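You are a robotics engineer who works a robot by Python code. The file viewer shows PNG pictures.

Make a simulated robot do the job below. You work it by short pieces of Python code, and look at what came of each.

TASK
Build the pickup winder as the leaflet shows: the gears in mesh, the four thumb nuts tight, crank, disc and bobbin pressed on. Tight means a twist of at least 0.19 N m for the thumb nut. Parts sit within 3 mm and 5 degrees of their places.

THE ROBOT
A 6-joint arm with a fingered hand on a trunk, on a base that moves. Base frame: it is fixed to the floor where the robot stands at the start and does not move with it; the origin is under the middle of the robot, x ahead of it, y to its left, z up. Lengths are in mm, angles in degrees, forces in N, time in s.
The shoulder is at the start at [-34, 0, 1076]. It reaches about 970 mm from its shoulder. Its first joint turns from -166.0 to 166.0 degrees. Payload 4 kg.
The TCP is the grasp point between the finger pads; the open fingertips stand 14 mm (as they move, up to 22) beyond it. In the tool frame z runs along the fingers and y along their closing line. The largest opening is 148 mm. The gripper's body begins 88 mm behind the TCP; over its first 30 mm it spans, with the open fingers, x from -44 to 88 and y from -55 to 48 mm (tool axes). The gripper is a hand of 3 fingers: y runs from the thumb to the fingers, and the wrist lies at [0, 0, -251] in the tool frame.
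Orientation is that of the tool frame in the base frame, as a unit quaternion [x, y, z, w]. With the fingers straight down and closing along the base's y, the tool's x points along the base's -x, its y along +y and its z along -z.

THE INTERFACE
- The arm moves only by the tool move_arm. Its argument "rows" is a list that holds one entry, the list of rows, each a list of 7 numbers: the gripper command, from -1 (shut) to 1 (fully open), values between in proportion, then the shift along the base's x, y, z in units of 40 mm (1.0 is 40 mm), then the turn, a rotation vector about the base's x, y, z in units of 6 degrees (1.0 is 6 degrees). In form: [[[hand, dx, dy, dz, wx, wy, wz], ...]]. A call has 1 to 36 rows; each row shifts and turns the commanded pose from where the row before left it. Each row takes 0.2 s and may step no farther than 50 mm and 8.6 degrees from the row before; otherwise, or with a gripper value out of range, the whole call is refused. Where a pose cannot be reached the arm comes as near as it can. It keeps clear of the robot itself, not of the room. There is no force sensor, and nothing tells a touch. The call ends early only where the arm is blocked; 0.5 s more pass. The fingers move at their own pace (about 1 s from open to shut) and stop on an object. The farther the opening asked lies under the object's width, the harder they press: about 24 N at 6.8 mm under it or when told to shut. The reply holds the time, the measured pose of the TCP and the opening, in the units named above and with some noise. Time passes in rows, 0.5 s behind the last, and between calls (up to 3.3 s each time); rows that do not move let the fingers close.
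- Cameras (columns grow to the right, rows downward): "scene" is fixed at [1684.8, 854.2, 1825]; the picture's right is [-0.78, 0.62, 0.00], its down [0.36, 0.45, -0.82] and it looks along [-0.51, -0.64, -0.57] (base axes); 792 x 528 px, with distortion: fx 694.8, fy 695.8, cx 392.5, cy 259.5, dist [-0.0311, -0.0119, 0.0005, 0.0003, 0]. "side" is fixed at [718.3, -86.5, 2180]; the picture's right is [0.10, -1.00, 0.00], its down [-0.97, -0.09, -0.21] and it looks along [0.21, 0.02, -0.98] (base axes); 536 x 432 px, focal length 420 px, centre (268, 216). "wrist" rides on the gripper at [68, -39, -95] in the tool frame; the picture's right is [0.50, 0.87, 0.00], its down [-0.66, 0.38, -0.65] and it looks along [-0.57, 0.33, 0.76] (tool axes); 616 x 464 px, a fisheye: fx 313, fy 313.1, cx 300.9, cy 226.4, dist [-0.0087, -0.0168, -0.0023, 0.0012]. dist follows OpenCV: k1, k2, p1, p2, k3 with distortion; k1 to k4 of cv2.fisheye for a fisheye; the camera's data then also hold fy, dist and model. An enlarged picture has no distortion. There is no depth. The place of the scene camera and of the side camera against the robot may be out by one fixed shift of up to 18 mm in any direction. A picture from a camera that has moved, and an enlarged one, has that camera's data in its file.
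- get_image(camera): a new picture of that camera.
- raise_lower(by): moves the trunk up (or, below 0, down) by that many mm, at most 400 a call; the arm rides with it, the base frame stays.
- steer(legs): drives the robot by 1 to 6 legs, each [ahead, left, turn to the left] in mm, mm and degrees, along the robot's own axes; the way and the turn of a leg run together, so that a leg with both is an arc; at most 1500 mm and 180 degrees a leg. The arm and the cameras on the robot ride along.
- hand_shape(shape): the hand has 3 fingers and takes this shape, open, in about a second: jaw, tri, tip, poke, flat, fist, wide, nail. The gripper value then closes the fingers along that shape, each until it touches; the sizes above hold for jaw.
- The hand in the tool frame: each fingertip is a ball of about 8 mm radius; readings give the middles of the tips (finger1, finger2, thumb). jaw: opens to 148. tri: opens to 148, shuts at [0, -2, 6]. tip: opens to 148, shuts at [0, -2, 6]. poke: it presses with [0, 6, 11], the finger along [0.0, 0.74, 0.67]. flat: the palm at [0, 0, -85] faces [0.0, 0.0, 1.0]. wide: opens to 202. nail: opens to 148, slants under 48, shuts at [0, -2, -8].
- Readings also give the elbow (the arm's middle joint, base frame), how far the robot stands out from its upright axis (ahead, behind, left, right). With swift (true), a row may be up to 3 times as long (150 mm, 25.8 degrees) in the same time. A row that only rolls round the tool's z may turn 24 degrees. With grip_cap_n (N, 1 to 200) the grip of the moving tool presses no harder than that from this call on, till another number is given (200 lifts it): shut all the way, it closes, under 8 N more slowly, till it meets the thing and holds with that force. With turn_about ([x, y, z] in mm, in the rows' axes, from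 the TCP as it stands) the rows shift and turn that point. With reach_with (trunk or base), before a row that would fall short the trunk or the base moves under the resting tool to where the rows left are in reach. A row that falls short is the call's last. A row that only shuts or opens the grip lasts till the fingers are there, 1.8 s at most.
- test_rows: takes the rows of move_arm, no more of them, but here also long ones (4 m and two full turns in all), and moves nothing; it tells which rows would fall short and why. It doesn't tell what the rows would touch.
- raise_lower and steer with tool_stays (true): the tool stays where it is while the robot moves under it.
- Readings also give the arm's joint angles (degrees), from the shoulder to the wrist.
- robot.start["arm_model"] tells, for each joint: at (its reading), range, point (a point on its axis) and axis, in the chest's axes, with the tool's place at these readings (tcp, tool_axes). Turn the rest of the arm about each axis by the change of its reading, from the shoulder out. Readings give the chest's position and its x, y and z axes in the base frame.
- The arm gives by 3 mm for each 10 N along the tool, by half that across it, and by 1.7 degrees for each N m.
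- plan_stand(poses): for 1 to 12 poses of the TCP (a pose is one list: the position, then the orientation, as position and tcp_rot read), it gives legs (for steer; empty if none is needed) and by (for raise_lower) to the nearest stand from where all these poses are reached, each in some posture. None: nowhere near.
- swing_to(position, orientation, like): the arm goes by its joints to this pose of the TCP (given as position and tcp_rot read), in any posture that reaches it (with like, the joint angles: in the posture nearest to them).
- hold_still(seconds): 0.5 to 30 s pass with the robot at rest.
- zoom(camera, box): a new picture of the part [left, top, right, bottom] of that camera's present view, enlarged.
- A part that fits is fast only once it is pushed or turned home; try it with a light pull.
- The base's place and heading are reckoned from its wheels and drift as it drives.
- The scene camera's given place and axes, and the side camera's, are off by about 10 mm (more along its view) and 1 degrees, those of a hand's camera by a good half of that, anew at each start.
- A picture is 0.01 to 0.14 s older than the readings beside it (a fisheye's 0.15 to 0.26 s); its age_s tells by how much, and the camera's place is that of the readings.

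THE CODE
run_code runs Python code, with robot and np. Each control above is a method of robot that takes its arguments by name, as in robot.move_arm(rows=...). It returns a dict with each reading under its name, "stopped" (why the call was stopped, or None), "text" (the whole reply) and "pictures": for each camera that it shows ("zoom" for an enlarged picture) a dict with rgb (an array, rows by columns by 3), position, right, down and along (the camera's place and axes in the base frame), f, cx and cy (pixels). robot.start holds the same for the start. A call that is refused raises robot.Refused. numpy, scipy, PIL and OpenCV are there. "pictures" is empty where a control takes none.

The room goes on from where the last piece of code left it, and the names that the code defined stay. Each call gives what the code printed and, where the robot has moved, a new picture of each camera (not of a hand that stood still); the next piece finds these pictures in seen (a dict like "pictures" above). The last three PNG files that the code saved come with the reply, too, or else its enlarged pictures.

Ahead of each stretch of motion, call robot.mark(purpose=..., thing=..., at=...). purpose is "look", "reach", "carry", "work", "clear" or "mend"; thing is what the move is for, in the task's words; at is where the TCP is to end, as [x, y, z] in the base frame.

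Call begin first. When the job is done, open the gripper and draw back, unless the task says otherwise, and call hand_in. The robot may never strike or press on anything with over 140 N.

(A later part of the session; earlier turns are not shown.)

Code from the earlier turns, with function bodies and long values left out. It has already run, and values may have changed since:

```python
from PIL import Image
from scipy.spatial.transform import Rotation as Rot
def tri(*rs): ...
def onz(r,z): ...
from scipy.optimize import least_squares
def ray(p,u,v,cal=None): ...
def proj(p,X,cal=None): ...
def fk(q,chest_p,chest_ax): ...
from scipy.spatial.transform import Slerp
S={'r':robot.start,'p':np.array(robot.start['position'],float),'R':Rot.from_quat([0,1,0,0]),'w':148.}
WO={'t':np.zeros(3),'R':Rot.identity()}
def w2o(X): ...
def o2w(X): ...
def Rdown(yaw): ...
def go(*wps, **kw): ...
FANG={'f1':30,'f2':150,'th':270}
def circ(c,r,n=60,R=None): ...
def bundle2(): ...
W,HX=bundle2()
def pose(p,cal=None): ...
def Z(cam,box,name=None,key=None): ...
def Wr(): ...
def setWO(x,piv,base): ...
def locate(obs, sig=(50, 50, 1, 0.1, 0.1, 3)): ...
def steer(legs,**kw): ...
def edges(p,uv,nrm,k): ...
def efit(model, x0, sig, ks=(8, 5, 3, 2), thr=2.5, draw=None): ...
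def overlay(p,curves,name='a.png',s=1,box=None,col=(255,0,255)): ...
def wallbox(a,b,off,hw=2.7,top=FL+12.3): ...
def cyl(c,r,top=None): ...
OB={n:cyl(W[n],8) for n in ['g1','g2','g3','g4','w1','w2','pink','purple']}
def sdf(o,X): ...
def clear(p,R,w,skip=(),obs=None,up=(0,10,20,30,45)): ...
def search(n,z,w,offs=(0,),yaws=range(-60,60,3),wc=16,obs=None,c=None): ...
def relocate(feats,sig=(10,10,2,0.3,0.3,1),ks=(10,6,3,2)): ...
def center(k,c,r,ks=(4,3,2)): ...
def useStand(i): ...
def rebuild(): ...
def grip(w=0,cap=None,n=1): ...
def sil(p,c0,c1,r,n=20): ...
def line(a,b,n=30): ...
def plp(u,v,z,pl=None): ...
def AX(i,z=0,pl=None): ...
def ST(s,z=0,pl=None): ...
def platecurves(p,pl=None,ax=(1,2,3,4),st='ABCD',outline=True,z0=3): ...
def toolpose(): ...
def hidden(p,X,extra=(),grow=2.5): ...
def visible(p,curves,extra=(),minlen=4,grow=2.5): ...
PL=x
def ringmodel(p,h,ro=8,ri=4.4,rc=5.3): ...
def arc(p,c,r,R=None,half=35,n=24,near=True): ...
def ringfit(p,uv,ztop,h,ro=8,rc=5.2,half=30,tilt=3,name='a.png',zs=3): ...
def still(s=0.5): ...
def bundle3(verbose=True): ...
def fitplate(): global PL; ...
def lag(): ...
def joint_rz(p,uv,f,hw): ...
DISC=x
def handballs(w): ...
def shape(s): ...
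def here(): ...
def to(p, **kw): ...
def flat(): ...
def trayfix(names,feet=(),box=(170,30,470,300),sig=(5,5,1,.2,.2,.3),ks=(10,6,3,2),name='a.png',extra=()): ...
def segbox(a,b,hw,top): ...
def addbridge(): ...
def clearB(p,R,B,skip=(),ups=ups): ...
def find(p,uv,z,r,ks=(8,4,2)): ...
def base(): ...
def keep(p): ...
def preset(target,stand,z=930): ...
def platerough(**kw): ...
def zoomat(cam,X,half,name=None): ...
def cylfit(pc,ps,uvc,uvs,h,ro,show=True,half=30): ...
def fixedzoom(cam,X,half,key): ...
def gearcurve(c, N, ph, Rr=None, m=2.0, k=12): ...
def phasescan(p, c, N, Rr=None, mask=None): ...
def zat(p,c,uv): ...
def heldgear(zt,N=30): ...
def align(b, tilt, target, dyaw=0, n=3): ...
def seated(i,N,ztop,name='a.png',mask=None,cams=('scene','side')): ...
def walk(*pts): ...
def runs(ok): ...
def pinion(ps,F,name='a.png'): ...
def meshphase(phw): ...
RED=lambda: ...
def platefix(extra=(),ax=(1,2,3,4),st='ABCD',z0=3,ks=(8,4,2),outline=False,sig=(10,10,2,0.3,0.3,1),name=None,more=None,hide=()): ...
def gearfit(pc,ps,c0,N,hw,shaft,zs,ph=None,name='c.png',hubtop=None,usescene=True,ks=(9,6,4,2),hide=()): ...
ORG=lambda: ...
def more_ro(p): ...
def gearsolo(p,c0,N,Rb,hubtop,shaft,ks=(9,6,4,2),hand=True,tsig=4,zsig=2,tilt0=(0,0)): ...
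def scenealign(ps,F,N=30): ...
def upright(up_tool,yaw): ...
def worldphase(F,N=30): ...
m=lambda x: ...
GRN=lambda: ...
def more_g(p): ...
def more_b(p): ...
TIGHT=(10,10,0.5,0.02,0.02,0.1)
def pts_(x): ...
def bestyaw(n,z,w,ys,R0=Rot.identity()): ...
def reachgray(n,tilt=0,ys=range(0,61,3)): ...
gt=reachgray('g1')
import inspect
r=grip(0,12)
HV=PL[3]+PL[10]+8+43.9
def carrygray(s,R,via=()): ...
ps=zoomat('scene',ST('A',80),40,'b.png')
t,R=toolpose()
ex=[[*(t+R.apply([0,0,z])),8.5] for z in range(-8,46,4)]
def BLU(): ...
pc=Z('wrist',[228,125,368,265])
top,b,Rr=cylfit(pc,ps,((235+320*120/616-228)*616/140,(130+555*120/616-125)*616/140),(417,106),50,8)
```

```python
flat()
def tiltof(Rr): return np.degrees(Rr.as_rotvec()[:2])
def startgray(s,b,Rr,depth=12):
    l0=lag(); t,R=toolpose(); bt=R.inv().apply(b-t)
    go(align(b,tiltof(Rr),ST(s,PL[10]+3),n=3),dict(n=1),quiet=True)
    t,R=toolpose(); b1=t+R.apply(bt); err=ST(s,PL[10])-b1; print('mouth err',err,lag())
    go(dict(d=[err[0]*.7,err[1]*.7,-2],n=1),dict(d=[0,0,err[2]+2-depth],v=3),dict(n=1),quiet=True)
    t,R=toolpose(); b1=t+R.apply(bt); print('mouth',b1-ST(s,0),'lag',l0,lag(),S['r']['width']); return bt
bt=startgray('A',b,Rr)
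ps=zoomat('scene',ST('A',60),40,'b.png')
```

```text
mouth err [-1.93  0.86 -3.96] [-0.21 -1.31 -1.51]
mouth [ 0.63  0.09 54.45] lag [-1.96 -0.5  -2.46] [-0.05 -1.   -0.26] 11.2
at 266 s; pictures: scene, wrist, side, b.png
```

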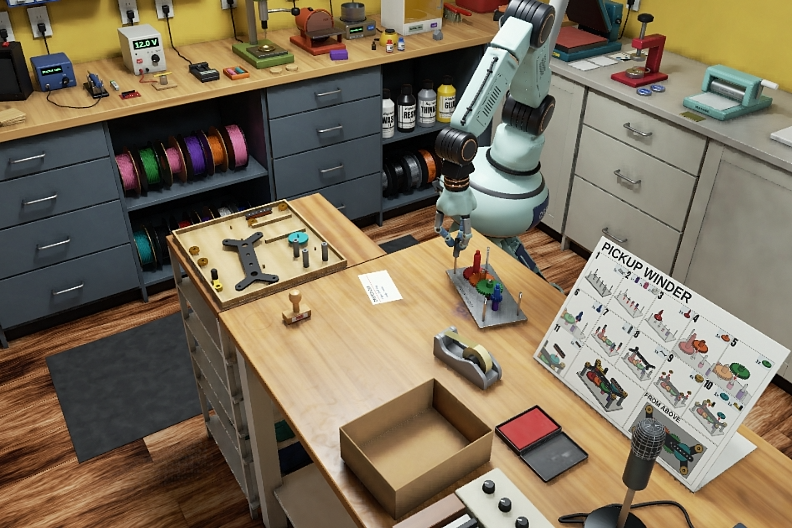

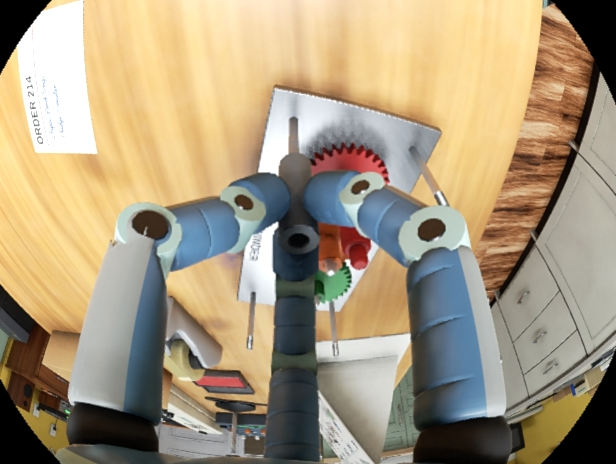

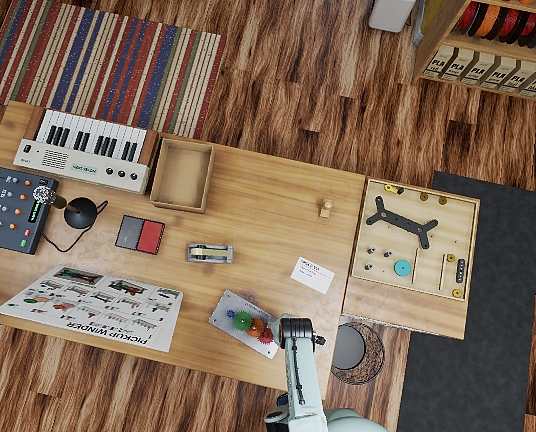

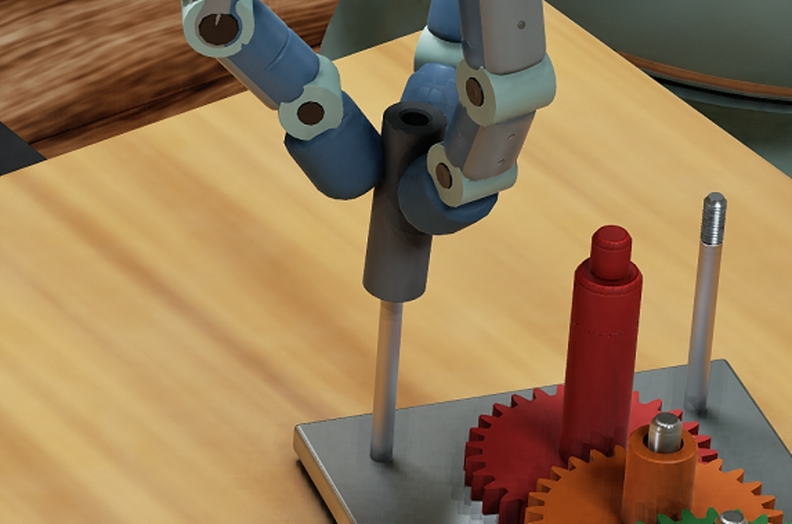

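```python
def homegray(s,bt):
    t,R=toolpose(); b1=t+R.apply(bt); dz=PL[3]-b1[2]
    go(dict(d=[0,0,-8],n=2),dict(d=[0,0,dz+8+4],v=9),dict(d=[0,0,-3.5],n=2),dict(n=1),quiet=True)
    t,R=toolpose(); b1=t+R.apply(bt); print('mouth',b1-ST(s,0),'lag',lag(),S['r']['width'])
    return lag()[2]<2
def leavegray(s):
    robot.mark(purpose='clear',thing='grey spacer',at=[*[float(v) for v in ST(s,0)[:2]],920.])
    grip(27); go(dict(d=[0,0,10],n=1),dict(d=[0,0,55],v=30),quiet=True)
ok=homegray('A',bt)
ps=zoomat('scene',ST('A',40),40,'b.png')
if ok:
    leavegray('A'); gt=reachgray('g2'); print(here())
```

```text
mouth [1.45 0.15 0.55] lag [ 0.65 -0.9  -0.21] 11.1
t 269.3 pos [654.5, -146.5, 851.0] cmd [ 655.45 -146.7   852.41] rot err [ 0.14  0.46 -0.17] yaw 50.41 w 28.7 stopped None
  tips [[17.2, 10.9, 5.5], [-19.2, 10.4, 5.9], [0.8, -23.0, 6.1]] q [92.8, 36.0, 0.0, 108.6, 22.1, 38.0, -137.1] base [196.2, -304.9, 114.0]
g2 yaw (6, 0, 30)
reloc [ 0.53  0.02 -1.14 -0.15  0.37  0.15] inl 205/235 med 0.29 | WO rot [-0.15  0.37 -0.6 ] tcp world [ 875.11 -415.87  877.22] odom [875.8, -402.6, 876.4]
[ 875.11 -415.87  877.22]
at 274 s; pictures: scene, wrist, side, b.png, a.png
```

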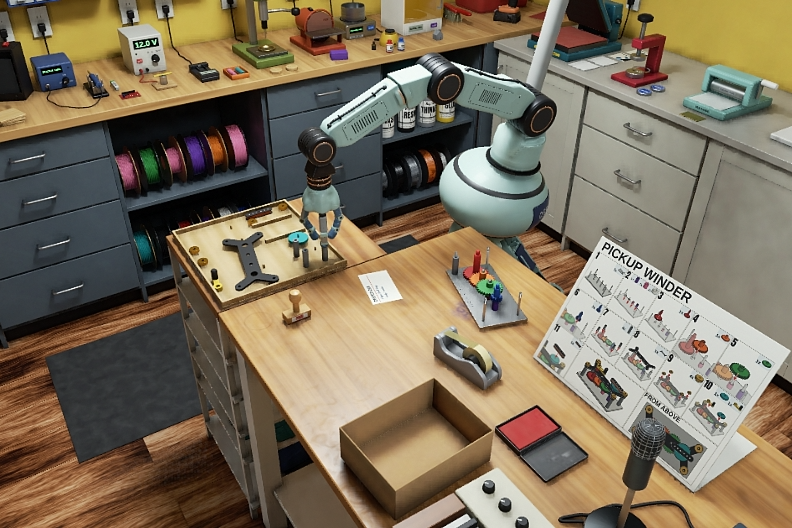

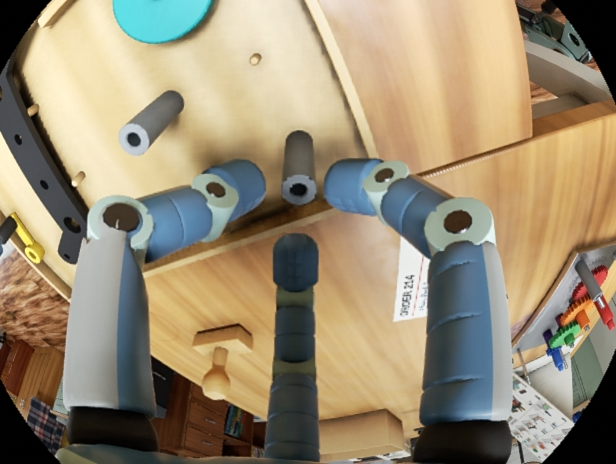

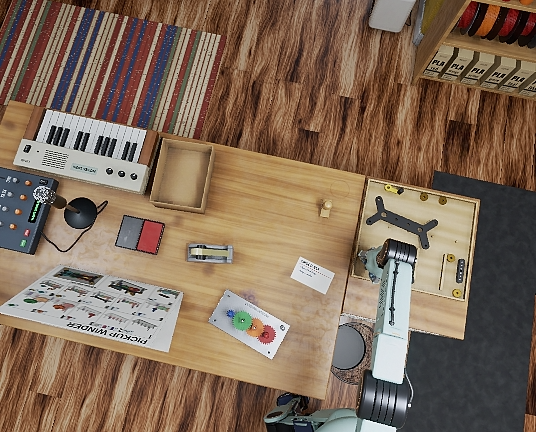

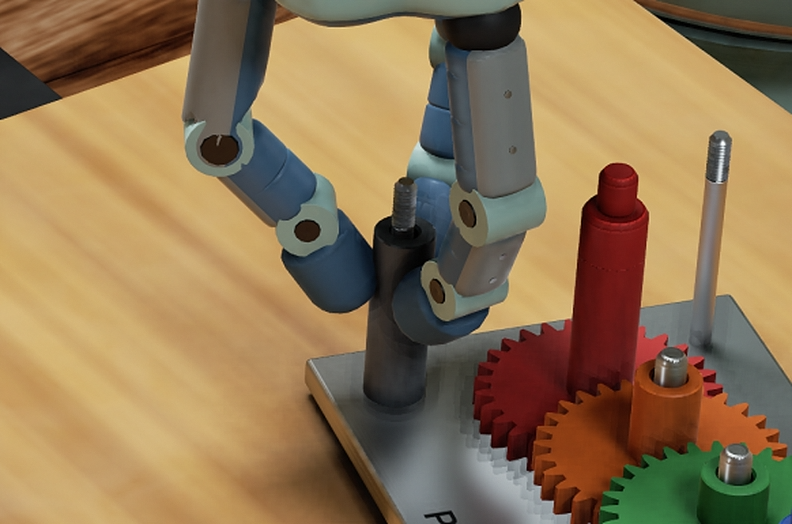

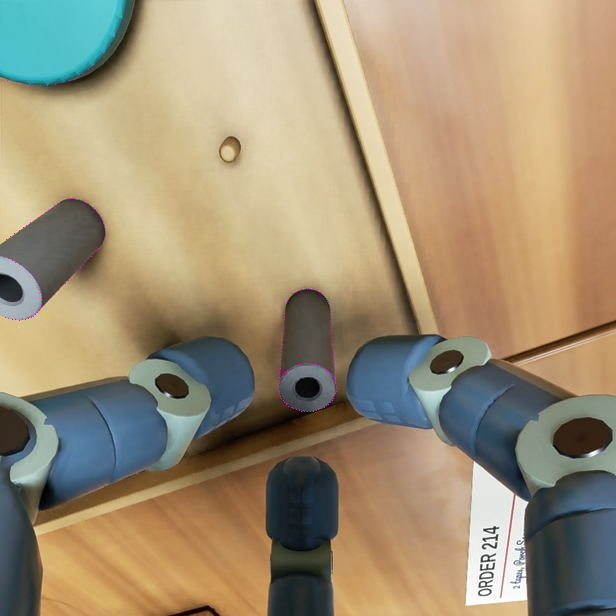

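```python
def pickgray(n,gt):
    go(to([gt[0],gt[1],872],n=1),to(gt,v=10),dict(n=1),quiet=True); print(here()-gt,lag())
    r=grip(0,12,quiet=True) if 'quiet' in inspect.signature(grip).parameters else grip(0,12); OB.pop(n); return r['width']
def measgray(s,placed):
    t,R=toolpose(); ex=[[*(t+R.apply([0,0,z])),8.5] for z in range(-8,46,4)]
    hid=RED()+ORG()+GRN()+BLU()+[[*ST(k,z),8.5] for k in placed for z in range(4,50,5)]
    def more(p): return [C for k in placed for C in sil(p,ST(k,4),ST(k,47),8)+[circ(ST(k,49.7),8,40)]]
    platefix(ex,hide=hid,ax=(),st='ABCD',z0=3,outline=True,sig=TIGHT,ks=(10,6,3,2),more=more if placed else None)
    pc=Z('wrist',[228,125,368,265]); ps=zoomat('scene',ST(s,90),40,'b.png')
    t,R=toolpose(); X=t+R.apply([-1,-0.5,-7.5])
    return cylfit(pc,ps,proj(pc,X),proj(ps,X),50,8)
w=pickgray('g2',gt)
if w>6:
    carrygray('B',Rdown(58),via=[dict(p=[680,-200,965])])
    top,b,Rr=measgray('B','A')
```

```text
[ 1.49 -1.55 -1.08] [ 0.09 -1.6  -2.92]
t 276.0 pos [878.1, -404.1, 848.4] cmd [ 878.11 -402.5   851.22] rot err [0.26 0.78 0.1 ] yaw 30.85 w 13.0 stopped None
  tips [[11.5, 6.9, 5.2], [-11.1, 6.9, 4.8], [-0.2, -10.9, 4.4]] q [119.4, 65.8, 0.0, 56.0, 9.5, 63.9, -130.9] base [196.2, -304.9, 114.0]
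0.0 None [ 579.17 -123.15  928.22] [-1.39 -0.4  -3.72]
reloc [ 1.   -0.25  0.63  0.15 -0.   -0.04] inl 378/429 med 0.48 | WO rot [ 0.15  0.   -0.64] tcp world [ 580.17 -123.4   928.85] odom [576.8, -113.0, 927.4]
tri [ 581.19 -122.83  936.35] [0. 0.] top [ 581.56 -123.07  936.72] tilt [ 1.07 -0.09] bottom [ 581.64 -122.13  886.73] inl 32/178 med 0.77 | tool top [-0.99 -0.94 -7.88] bottom [-1.97 -0.95 42.11]
at 280 s; pictures: scene, wrist, side, b.png, c.png
```

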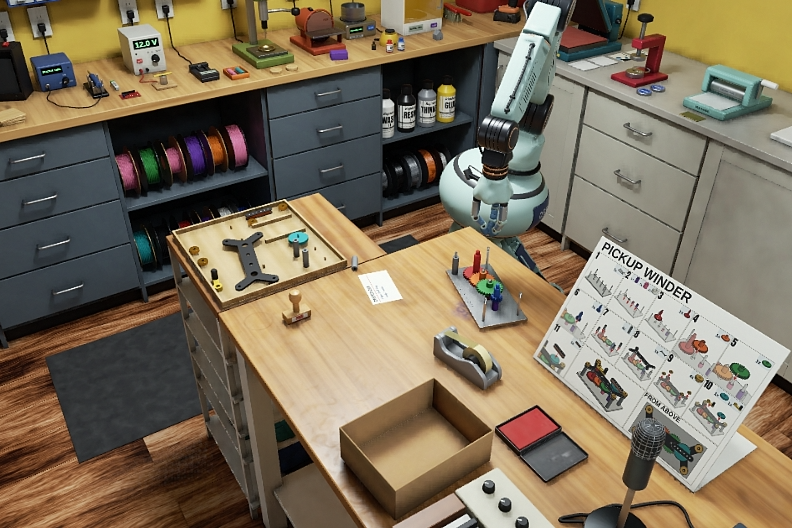

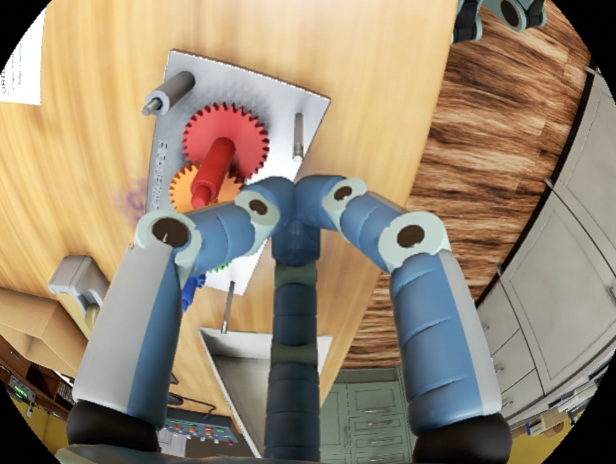

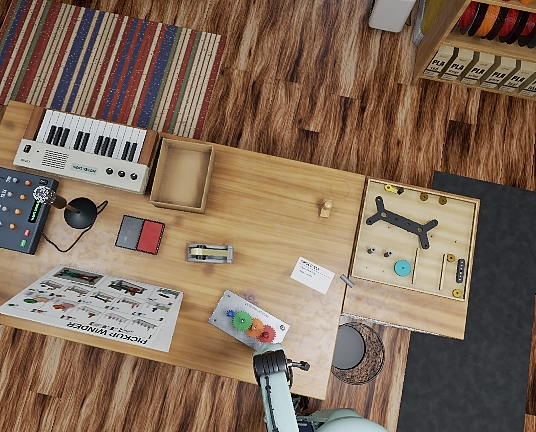

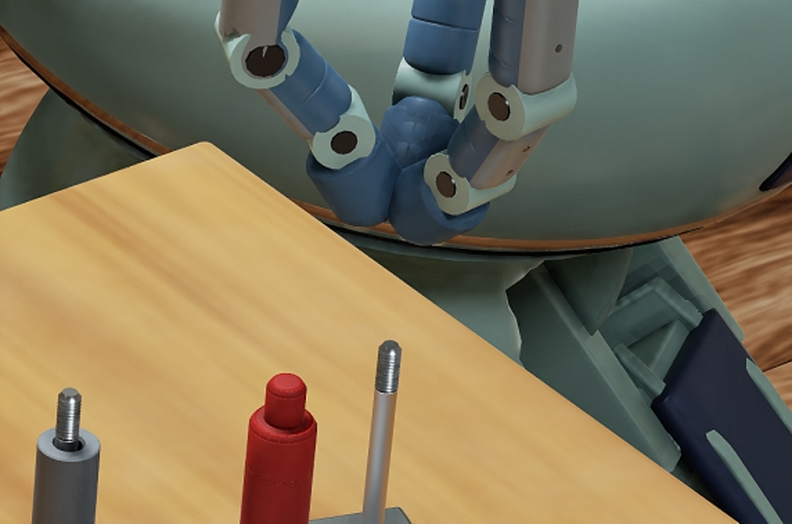

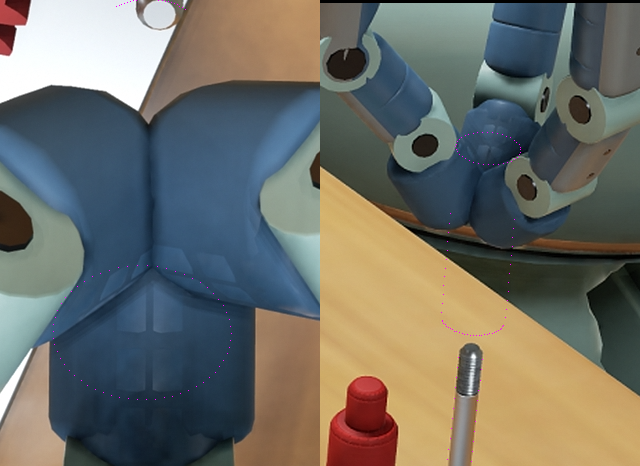

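```python
pa=Z('side',[327,265,367,297],'a.png'); pb=Z('scene',[330,247,380,280],'b.png')
Z('scene',[280,220,400,300],'c.png')
```

```text
at 280 s; pictures: a.png, b.png, c.png
```

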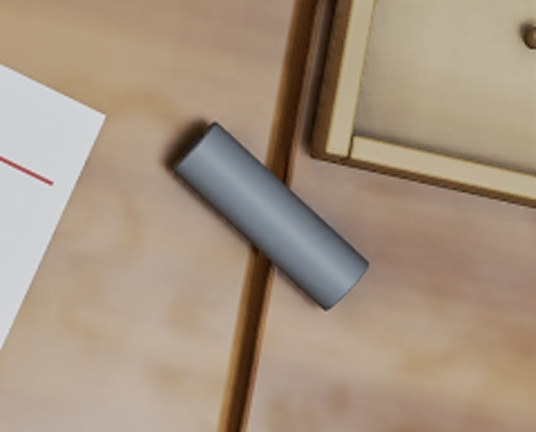

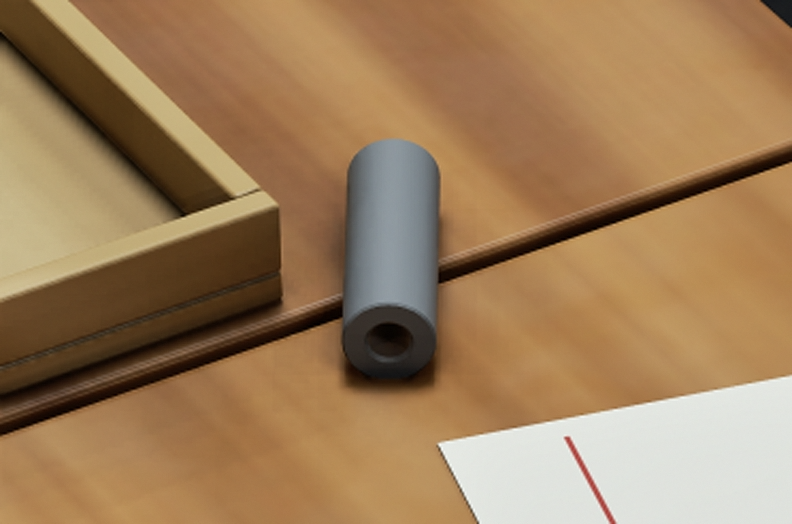

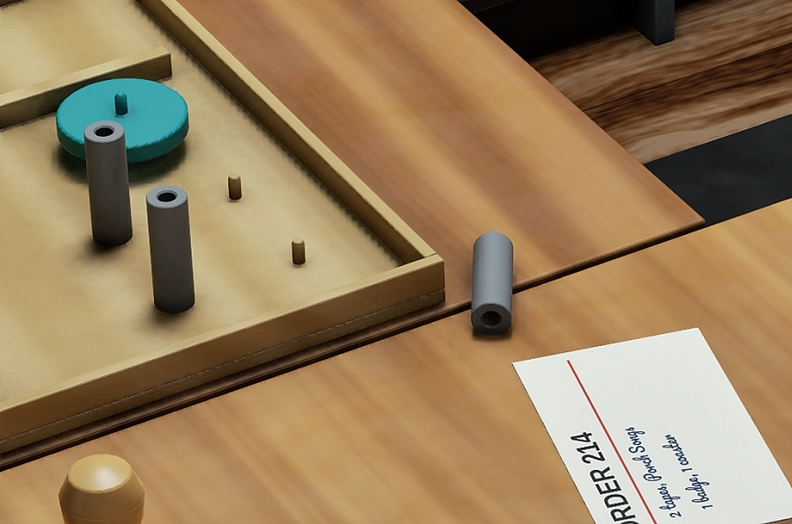

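```python
print(FANG)
pa=Z('side',[327,265,367,297]); pb=Z('scene',[330,247,380,280])
X,e=tri(ray(pa,195,145),ray(pb,388,340)); print(X,e, onz(ray(pa,347,287),809.5) if 'z' else 0)
def frame(a):
    a=a/np.linalg.norm(a); return Rot.align_vectors([a],[[0,0,1]])[0]
def lying(x):
    a=np.array([np.cos(np.radians(x[3])),np.sin(np.radians(x[3])),np.radians(x[4])]); a/=np.linalg.norm(a); c=x[:3]; Rr=frame(a)
    return [(pa,C) for C in sil(pa,c-23*a,c+23*a,8)]+[(pb,C) for C in sil(pb,c-23*a,c+23*a,8)]+[(pb,circ(c+25*a,3.6,30,Rr)),(pb,arc(pb,c-24.7*a,8,Rr,70)),(pa,arc(pa,c-24.8*a,8,Rr,60)),(pa,arc(pa,c+24.8*a,8,Rr,60))]
c0=onz(ray(pa,270,216),809.5)
x,q=efit(lying,[*c0,41,0],[3,3,3,5,2],ks=(12,8,4,2)); print(x,q); LY=x
Image.fromarray(np.hstack([np.array(overlay(p,[C for q_,C in lying(x) if q_ is p],None))[:432,s:s+400] for p,s in((pa,70),(pb,200))])).save('a.png')
```

```text
{'f1': 30, 'f2': 150, 'th': 270}
[ 841.29 -334.57  808.1 ] [0.09162608919066012, 0.09162608919098002] [ 810.87 -373.38  809.5 ]
[ 826.31 -353.86  808.19   52.41    0.81] inl 125/182 med 0.43
at 280 s; pictures: a.png
```

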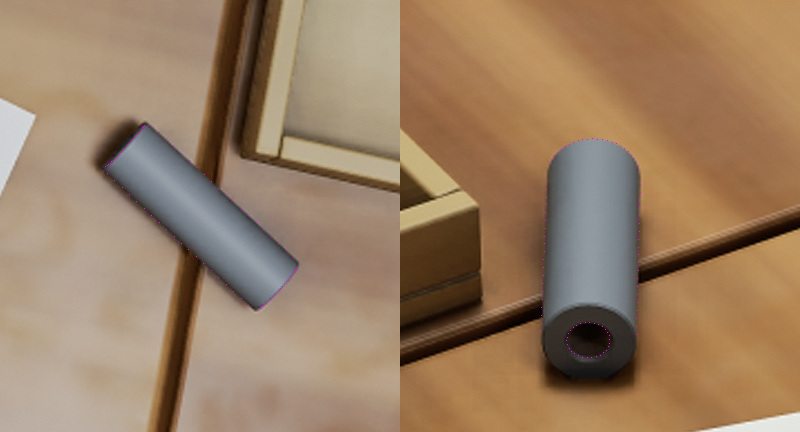

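```python
def ik(p,R,q0):
    r=S['r']; idx=[0,1,3,4,5,6]; po=w2o(p); Ro=WO['R'].inv()*R
    def res(x):
        q=np.zeros(7); q[idx]=x; T=fk(q,r['chest position'],r['chest axes'])
        return np.concatenate([T[:3,3]-po,200*(Rot.from_matrix(T[:3,:3])*Ro.inv()).as_rotvec()])
    s=least_squares(res,np.array(q0,float)[idx]); q=np.zeros(7); q[idx]=s.x; return q,np.abs(s.fun).max()
def Rlevel(bear,pitch=0):
    # fingers point along bearing, tool x up; pitch>0 points them downward
    z=np.array([np.cos(np.radians(bear))*np.cos(np.radians(pitch)),np.sin(np.radians(bear))*np.cos(np.radians(pitch)),-np.sin(np.radians(pitch))])
    y=np.array([np.sin(np.radians(bear)),-np.cos(np.radians(bear)),0]); return Rot.from_matrix(np.stack([np.cross(y,z),y,z],1))
flat()
print((Rlevel(50,90)*Rdown(-130).inv()).magnitude())
q=S['r']['joint angles']
for p,R in [([650,-190,950],Rdown(-5)),([750,-290,920],Rdown(-70)),([830,-356,802],Rdown(-130)),([825,-350,880],Rlevel(50,90)),([780,-290,930],Rlevel(62,68)),([720,-230,950],Rlevel(74,45)),([650,-180,950],Rlevel(85,22)),([580,-123,925],Rlevel(95,0)),([580,-123,880],Rlevel(95,0))]:
    q,e=ik(np.array(p,float),R,q); print(p,q.round(0),round(e,2))
sh0=S['r']['shape']; S['r']['shape']='nail'
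nSE=np.array([np.sin(np.radians(LY[3])),-np.cos(np.radians(LY[3])),0])
for off in(3,4.5,5.7):
  for y in(-127.6,-130,-133):
    p=LY[:3]+off*nSE; p[2]=802; print(off,y,[clear(p,Rdown(y),w) for w in(44,28)])
S['r']['shape']=sh0
```

```text
6.123233995736767e-17
[650, -190, 950] [ 96.  24.   0. 109.  13.  48. -76.] 0.0
[750, -290, 920] [109.  39.   0.  94.  12.  51. -23.] 0.0
[830, -356, 802] [114.  60.   0.  75.  12.  49.  32.] 0.0
[825, -350, 880] [114.  53.   0.  76.  11.  56.  33.] 0.0
[780, -290, 930] [117.  39.   0.  98.  41.  46.  -4.] 0.0
[720, -230, 950] [121.  36.   0. 112.  71.  57. -43.] 0.0
[650, -180, 950] [121.  43.   0. 121.  82.  78. -68.] 0.0
[580, -123, 925] [113.  58.   0. 121.  85.  99. -87.] 0.0
[580, -123, 880] [112.  65.   0. 118.  86.  99. -90.] 0.0
3 -127.6 [(np.float64(4.3), 'wN'), (np.float64(4.2), 'wN')]
3 -130 [(np.float64(5.7), 'wN'), (np.float64(5.2), 'wN')]
3 -133 [(np.float64(7.4), 'wN'), (np.float64(6.3), 'wL')]
4.5 -127.6 [(np.float64(3.0), 'wN'), (np.float64(2.9), 'wN')]
4.5 -130 [(np.float64(4.4), 'wN'), (np.float64(3.9), 'wN')]
4.5 -133 [(np.float64(6.1), 'wN'), (np.float64(5.2), 'wN')]
5.7 -127.6 [(np.float64(2.0), 'wN'), (np.float64(1.9), 'wN')]
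5.7 -130 [(np.float64(3.4), 'wN'), (np.float64(2.9), 'wN')]
5.7 -133 [(np.float64(5.1), 'wN'), (np.float64(4.2), 'wN')]
at 280 s; pictures: none, as the robot has not moved
```

```python
pk=LY[:3]+4.2*nSE; pk[2]=801.7
robot.mark(purpose='mend',thing='grey spacer',at=[float(v) for v in pk])
shape('nail')
r=go(dict(p=[640,-185,950],yaw=-5,w=90),dict(p=[750,-290,925],yaw=-70,w=44),dict(p=pk+[-2,2,50],yaw=-130),dict(p=pk+[0,0,32],v=10),dict(d=[0,0,-2],n=2),dict(n=2),vr=None) if False else go(dict(p=[640,-185,950],yaw=-5,w=90),dict(p=[750,-290,925],yaw=-70,w=44),dict(p=pk+[-2,2,50],yaw=-130),dict(p=pk+[0,0,32],v=10),dict(d=[0,0,-2],n=2),dict(n=2))
pw=Z('wrist',[190,70,420,280],'a.png'); ps=zoomat('scene',LY[:3]+[0,0,20],40,'b.png')
```

```text
t 281.2 pos [576.8, -113.0, 927.4] cmd [ 578.19 -112.6   931.12] rot err [-0.02  0.51  0.06] yaw 58.67 w 140.3 stopped None
  tips [[64.4, 36.8, 8.4], [-63.5, 36.7, 8.8], [0.7, -77.7, 8.6]] q [84.6, 20.2, 0.0, 116.7, 14.3, 43.5, -129.8] base [196.2, -304.9, 114.0]
t 287.9 pos [827.5, -344.8, 828.6] cmd [ 828.85 -343.23  830.25] rot err [ 0.24 -0.77 -0.18] yaw -129.53 w 42.6 stopped None
  tips [[26.2, 15.3, -7.3], [-25.7, 14.9, -7.7], [-0.3, -29.8, -7.9]] q [114.1, 57.1, 0.0, 76.5, 11.6, 50.2, 31.7] base [196.2, -304.9, 114.0]
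at 288 s; pictures: scene, wrist, side, a.png, b.png
```

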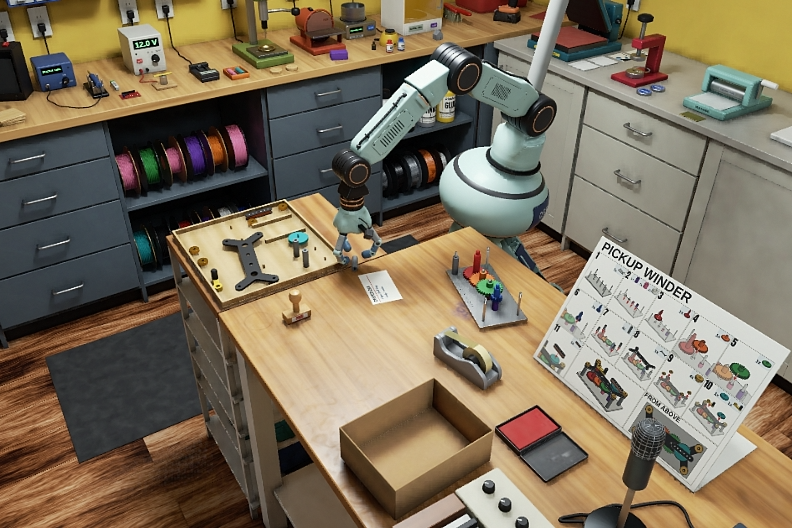

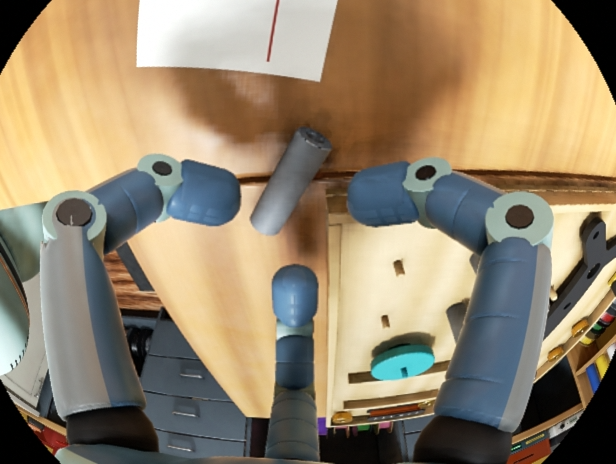

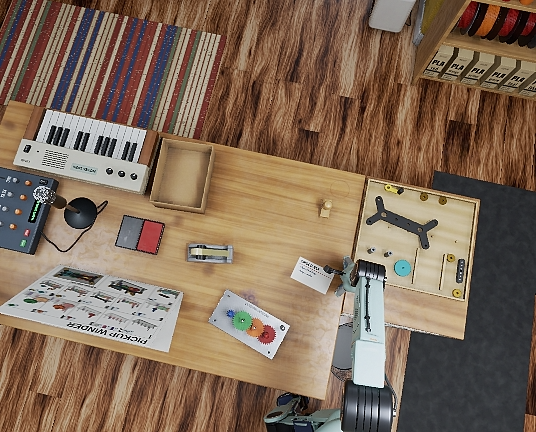

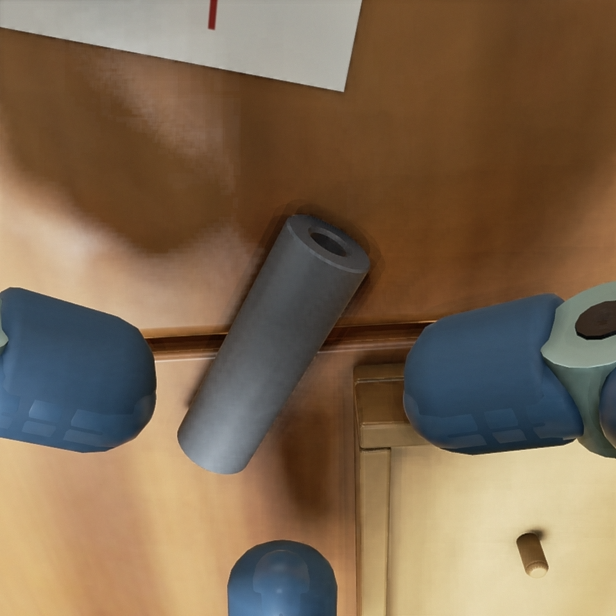

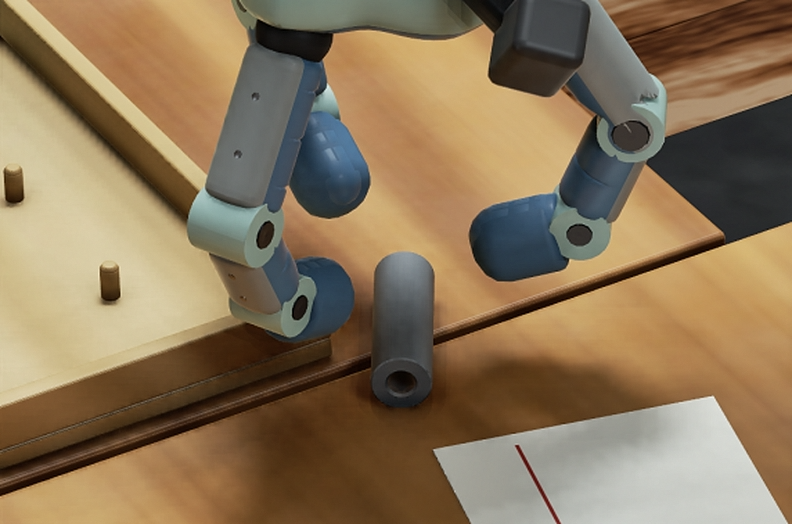

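```python
a=np.array([np.cos(np.radians(LY[3])),np.sin(np.radians(LY[3])),np.radians(LY[4])]); c=LY[:3]; Rr=frame(a)
pr=Wr()
def spc(p): return sil(p,c-23*a,c+23*a,8)+[circ(c+25*a,3.6,30,Rr),arc(p,c-24.7*a,8,Rr,70),circ(c+24.7*a,8,40,Rr)]
def unit(v): return v/np.linalg.norm(v)
e1=unit(W['oFL']-W['oNL']); e2=unit(W['oNR']-W['oNL']); o=W['oNL']
walls=[line(o+e1*2,o+e1*120,40),line(o+e2*2,o+e2*200,50),line(o+e1*6+e2*8,o+e1*6+e2*200,50),line(o+e2*6+e1*8,o+e2*6+e1*120,40)]
feats=[(pw,C) for C in visible(pw,spc(pw)+walls)]+[(pr,C) for C in visible(pr,[circ(DISC[:3],DISC[3],60)]+walls)]
relocate(feats,sig=(6,6,3,.15,.15,.2),ks=(16,10,5,3,2)); overlay(pw,[C for p,C in feats if p is pw],'a.png')
t,R=toolpose(); print('spacer in tool',R.inv().apply(c-t),R.inv().apply(a), 'clear',clear(np.array([*t[:2],802]),R,44), pk-t)
```

```text
reloc [-0.29 -0.71  0.01 -0.01 -0.65  0.13] inl 210/311 med 0.41 | WO rot [-0.   -0.65 -0.51] tcp world [ 827.98 -358.69  830.06] odom [827.5, -344.8, 828.6]
spacer in tool [ 2.21 -4.75 21.84] [ 1.   -0.04  0.  ] clear (np.float64(6.3), 'wN') [  1.66   2.27 -28.36]
at 288 s; pictures: a.png
```

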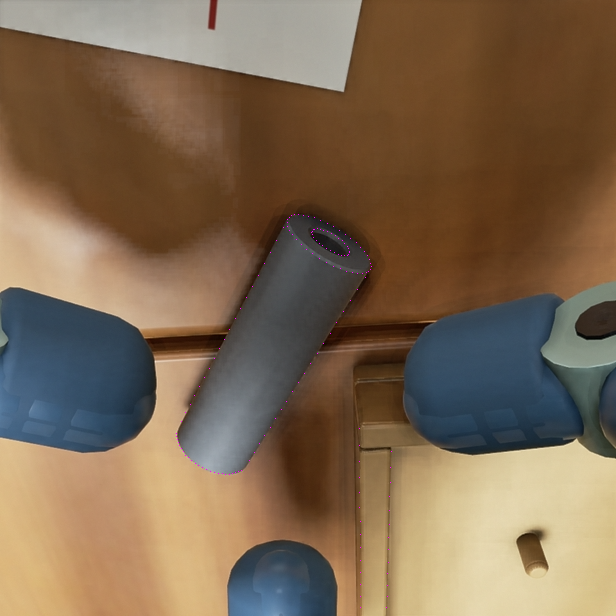

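```python
flat(); tg=pk+[-0.4,-0.6,0]
go(to([tg[0],tg[1],824],n=2),to([tg[0],tg[1],806],v=7),dict(n=1),quiet=True); print(here()-tg,lag())
go(to(tg+[0,0,-0.2],n=2),dict(n=1),quiet=True); print(here()-tg,lag())
r=grip(0,5); print(here()-tg)
pw=Z('wrist',[190,70,420,280],'a.png'); ps=zoomat('scene',LY[:3]+[0,0,10],30,'b.png')
```

```text
[1.87 1.6  3.56] [ 0.5   0.05 -2.39]
[-0.35 -0.08  0.76] [ 0.16 -0.03 -1.43]
t 291.3 pos [828.5, -343.3, 801.1] cmd [ 828.24 -343.17  802.43] rot err [ 0.24 -0.77 -0.18] yaw -129.53 w 18.8 stopped None
  tips [[10.7, 7.2, -8.1], [-13.6, 8.0, -7.5], [-0.3, -21.6, -8.2]] q [113.6, 59.6, 0.0, 76.6, 12.1, 47.6, 31.4] base [196.2, -304.9, 114.0]
[-0.25 -0.18  0.86]
at 291 s; pictures: scene, wrist, side, a.png, b.png
```

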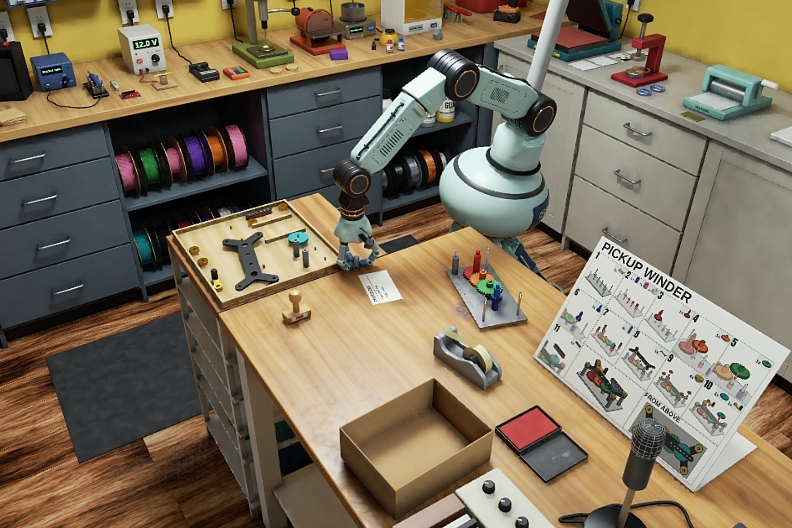

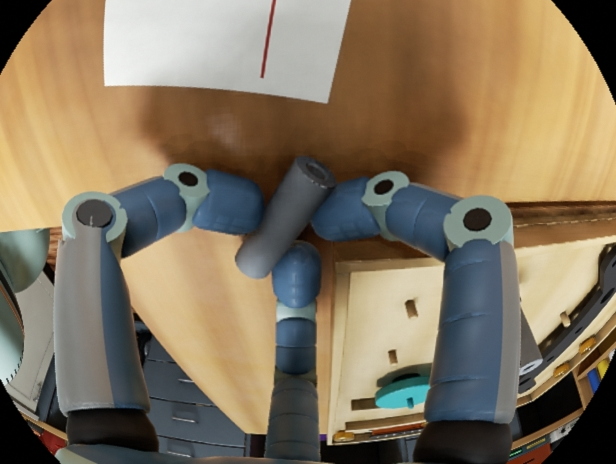

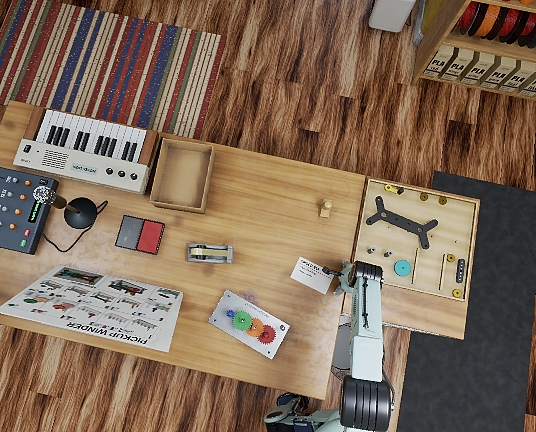

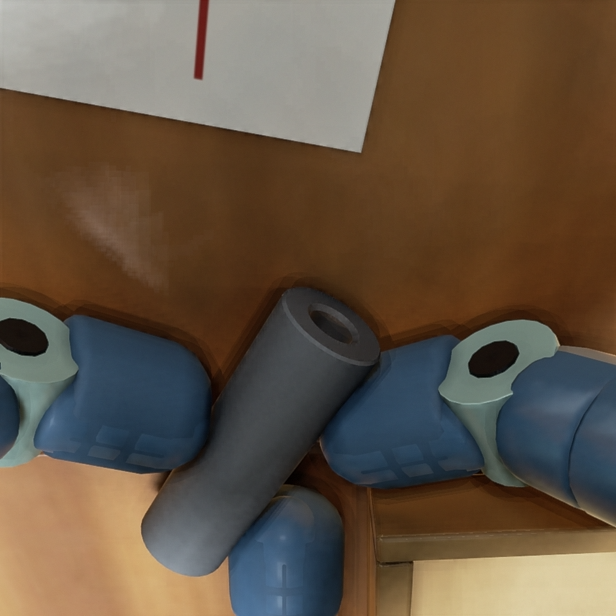

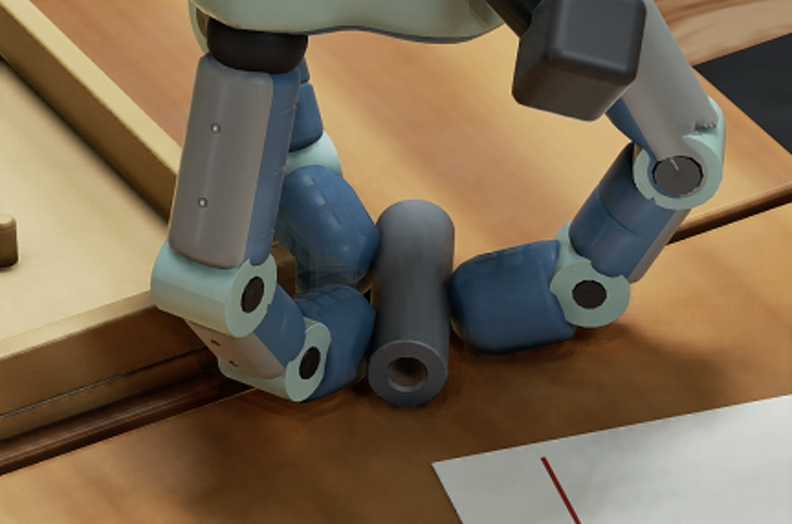

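```python
robot.mark(purpose='mend',thing='grey spacer',at=[float(ST('B',0)[0]),float(ST('B',0)[1]),885.])
r=go(dict(d=[0,0,4],n=1),dict(d=[0,0,20],n=3),dict(n=2))
pw2=Z('wrist',[190,70,420,280],'a.png'); ps=zoomat('scene',LY[:3]+[0,0,30],30,'b.png')
```

```text
t 292.7 pos [829.2, -343.8, 825.4] cmd [ 828.24 -343.17  826.43] rot err [ 0.24 -0.77 -0.18] yaw -129.53 w 16.2 stopped None
  tips [[8.7, 6.8, -9.6], [-9.6, 6.9, -9.3], [0.1, -19.6, -8.6]] q [114.0, 57.3, 0.0, 76.7, 11.7, 49.7, 31.7] base [196.2, -304.9, 114.0]
at 293 s; pictures: scene, wrist, side, a.png, b.png
```

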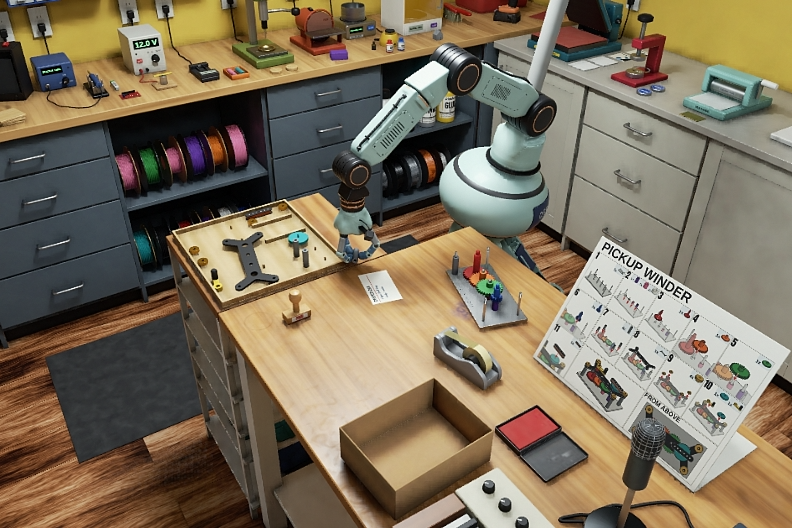

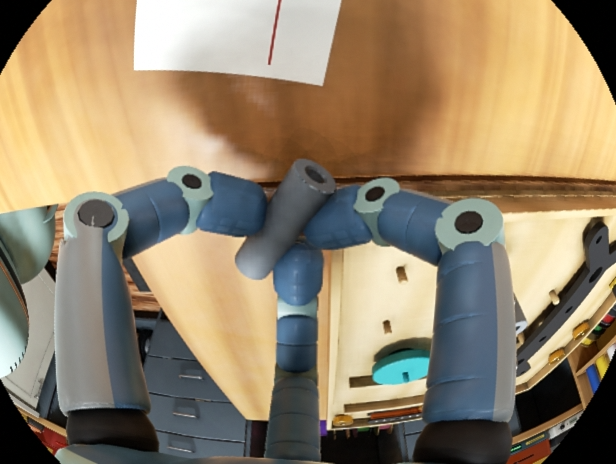

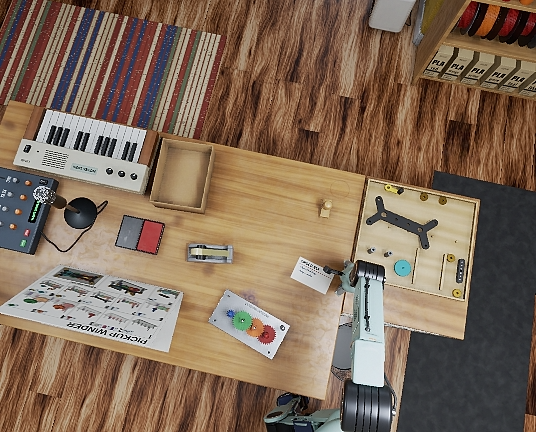

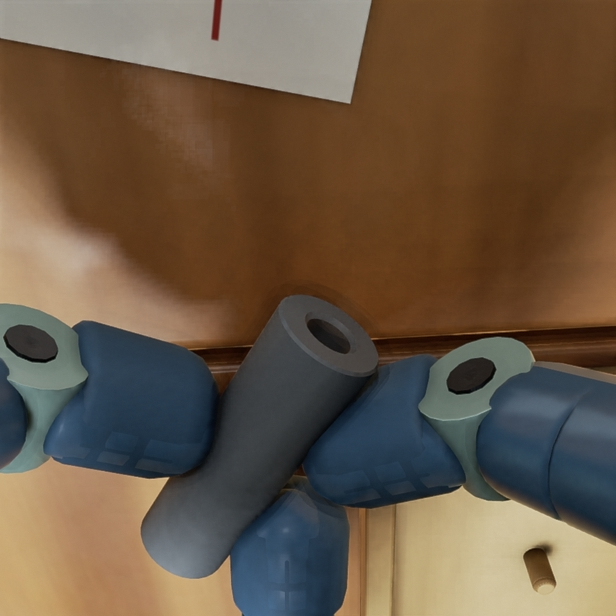

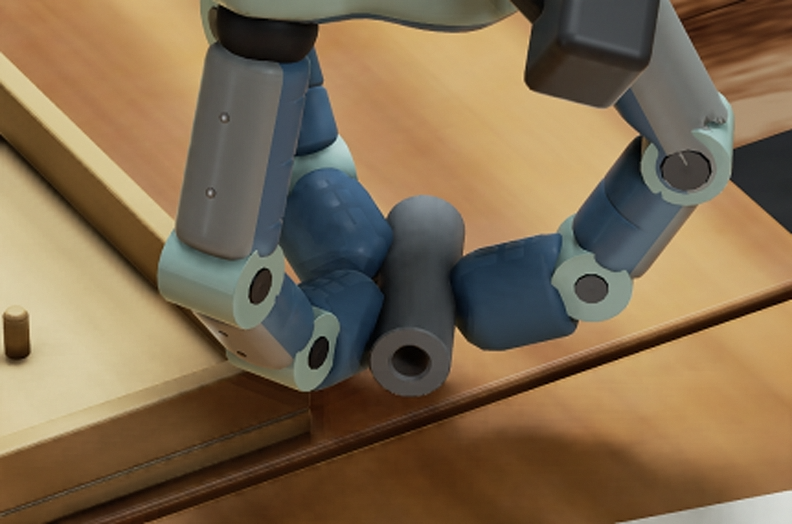

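```python
OBP={'red':('cyl',AX(1,0)[:2],8.5,PL[3]+82),'redw':('cyl',AX(1,0)[:2],33,PL[3]+17),'redp':('cyl',AX(1,0)[:2],15,PL[3]+29),'orw':('cyl',AX(2,0)[:2],33,PL[3]+27),'orh':('cyl',AX(2,0)[:2],9,PL[3]+56),'grw':('cyl',AX(3,0)[:2],33,PL[3]+37),'grh':('cyl',AX(3,0)[:2],9,PL[3]+56),'blue':('cyl',AX(4,0)[:2],7.5,PL[3]+72),'bluw':('cyl',AX(4,0)[:2],15,PL[3]+39),
 'plate':('box',np.array(PL[:2]),np.array([np.cos(np.radians(PL[2])),np.sin(np.radians(PL[2]))]),PL[7],PL[8],PL[3])}
for s in 'ABCD': OBP['st'+s]=('cyl',ST(s,0)[:2],3,PL[3]+PL[10])
OBP['spA']=('cyl',ST('A',0)[:2],8,PL[3]+50)
RL=Rlevel(95); ct=np.array([0,-6.5,-8.]); hv=ST('B',PL[10]+12+25)-RL.apply(ct)
wps=[(np.array([820,-345,870.]),Rlevel(52,85)),(np.array([775,-285,920.]),Rlevel(62,66)),(np.array([715,-228,945.]),Rlevel(74,44)),(np.array([650,-180,950.]),Rlevel(85,22)),(hv+[8,-6,14],Rlevel(94,3)),(hv,RL)]
for (p0,R0),(p1,R1) in zip(wps[:-1],wps[1:]):
    print(min(clear(p0+(p1-p0)*s,Slerp([0,1],Rot.concatenate([R0,R1]))(s),26,obs=OBP,up=(0,)) for s in np.linspace(0,1,6)))
for dz in(0,-20,-30,-40,-45): print(dz,clear(hv+[0,0,dz],RL,26,obs=OBP,skip=['stB'],up=(0,)),clear(hv+[0,0,dz],RL,40,obs=OBP,skip=['stB'],up=(0,)))
r=robot.get_image(camera='wrist'); print(r.get('width'),r.get('fingertips'))
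if r.get('width',16)>10:
    r=go(*[dict(p=p,R=R_) for p,R_ in wps[:-1]],dict(p=hv+[0,0,2],R=RL,v=8),dict(n=2))
    pw=Z('wrist',[170,70,420,320],'a.png'); ps=zoomat('scene',ST('B',85),40,'b.png'); pd=zoomat('side',ST('B',85),25,'c.png')
```

```text
(np.float64(130.5), 'stA')
(np.float64(91.6), 'stA')
(np.float64(55.6), 'stA')
(np.float64(13.5), 'red')
(np.float64(11.3), 'stB')
0 (np.float64(13.8), 'red') (np.float64(11.3), 'red')
-20 (np.float64(10.9), 'redw') (np.float64(8.9), 'redw')
-30 (np.float64(3.3), 'redw') (np.float64(0.2), 'redw')
-40 (np.float64(-4.0), 'redw') (np.float64(-8.3), 'redw')
-45 (np.float64(-7.0), 'redw') (np.float64(-11.2), 'redw')
None None
t 296.6 pos [583.5, -102.6, 913.6] cmd [ 583.69 -102.5   914.58] rot err [ 0.47 -0.21 -0.81] yaw 65.79 w 15.9 stopped None
  tips [[8.7, 6.8, -9.6], [-9.6, 6.9, -9.3], [0.1, -19.6, -8.6]] q [111.7, 60.0, 0.0, 120.3, 87.7, 99.5, -87.4] base [196.2, -304.9, 114.0]
at 297 s; pictures: scene, wrist, side, a.png, b.png, c.png
```

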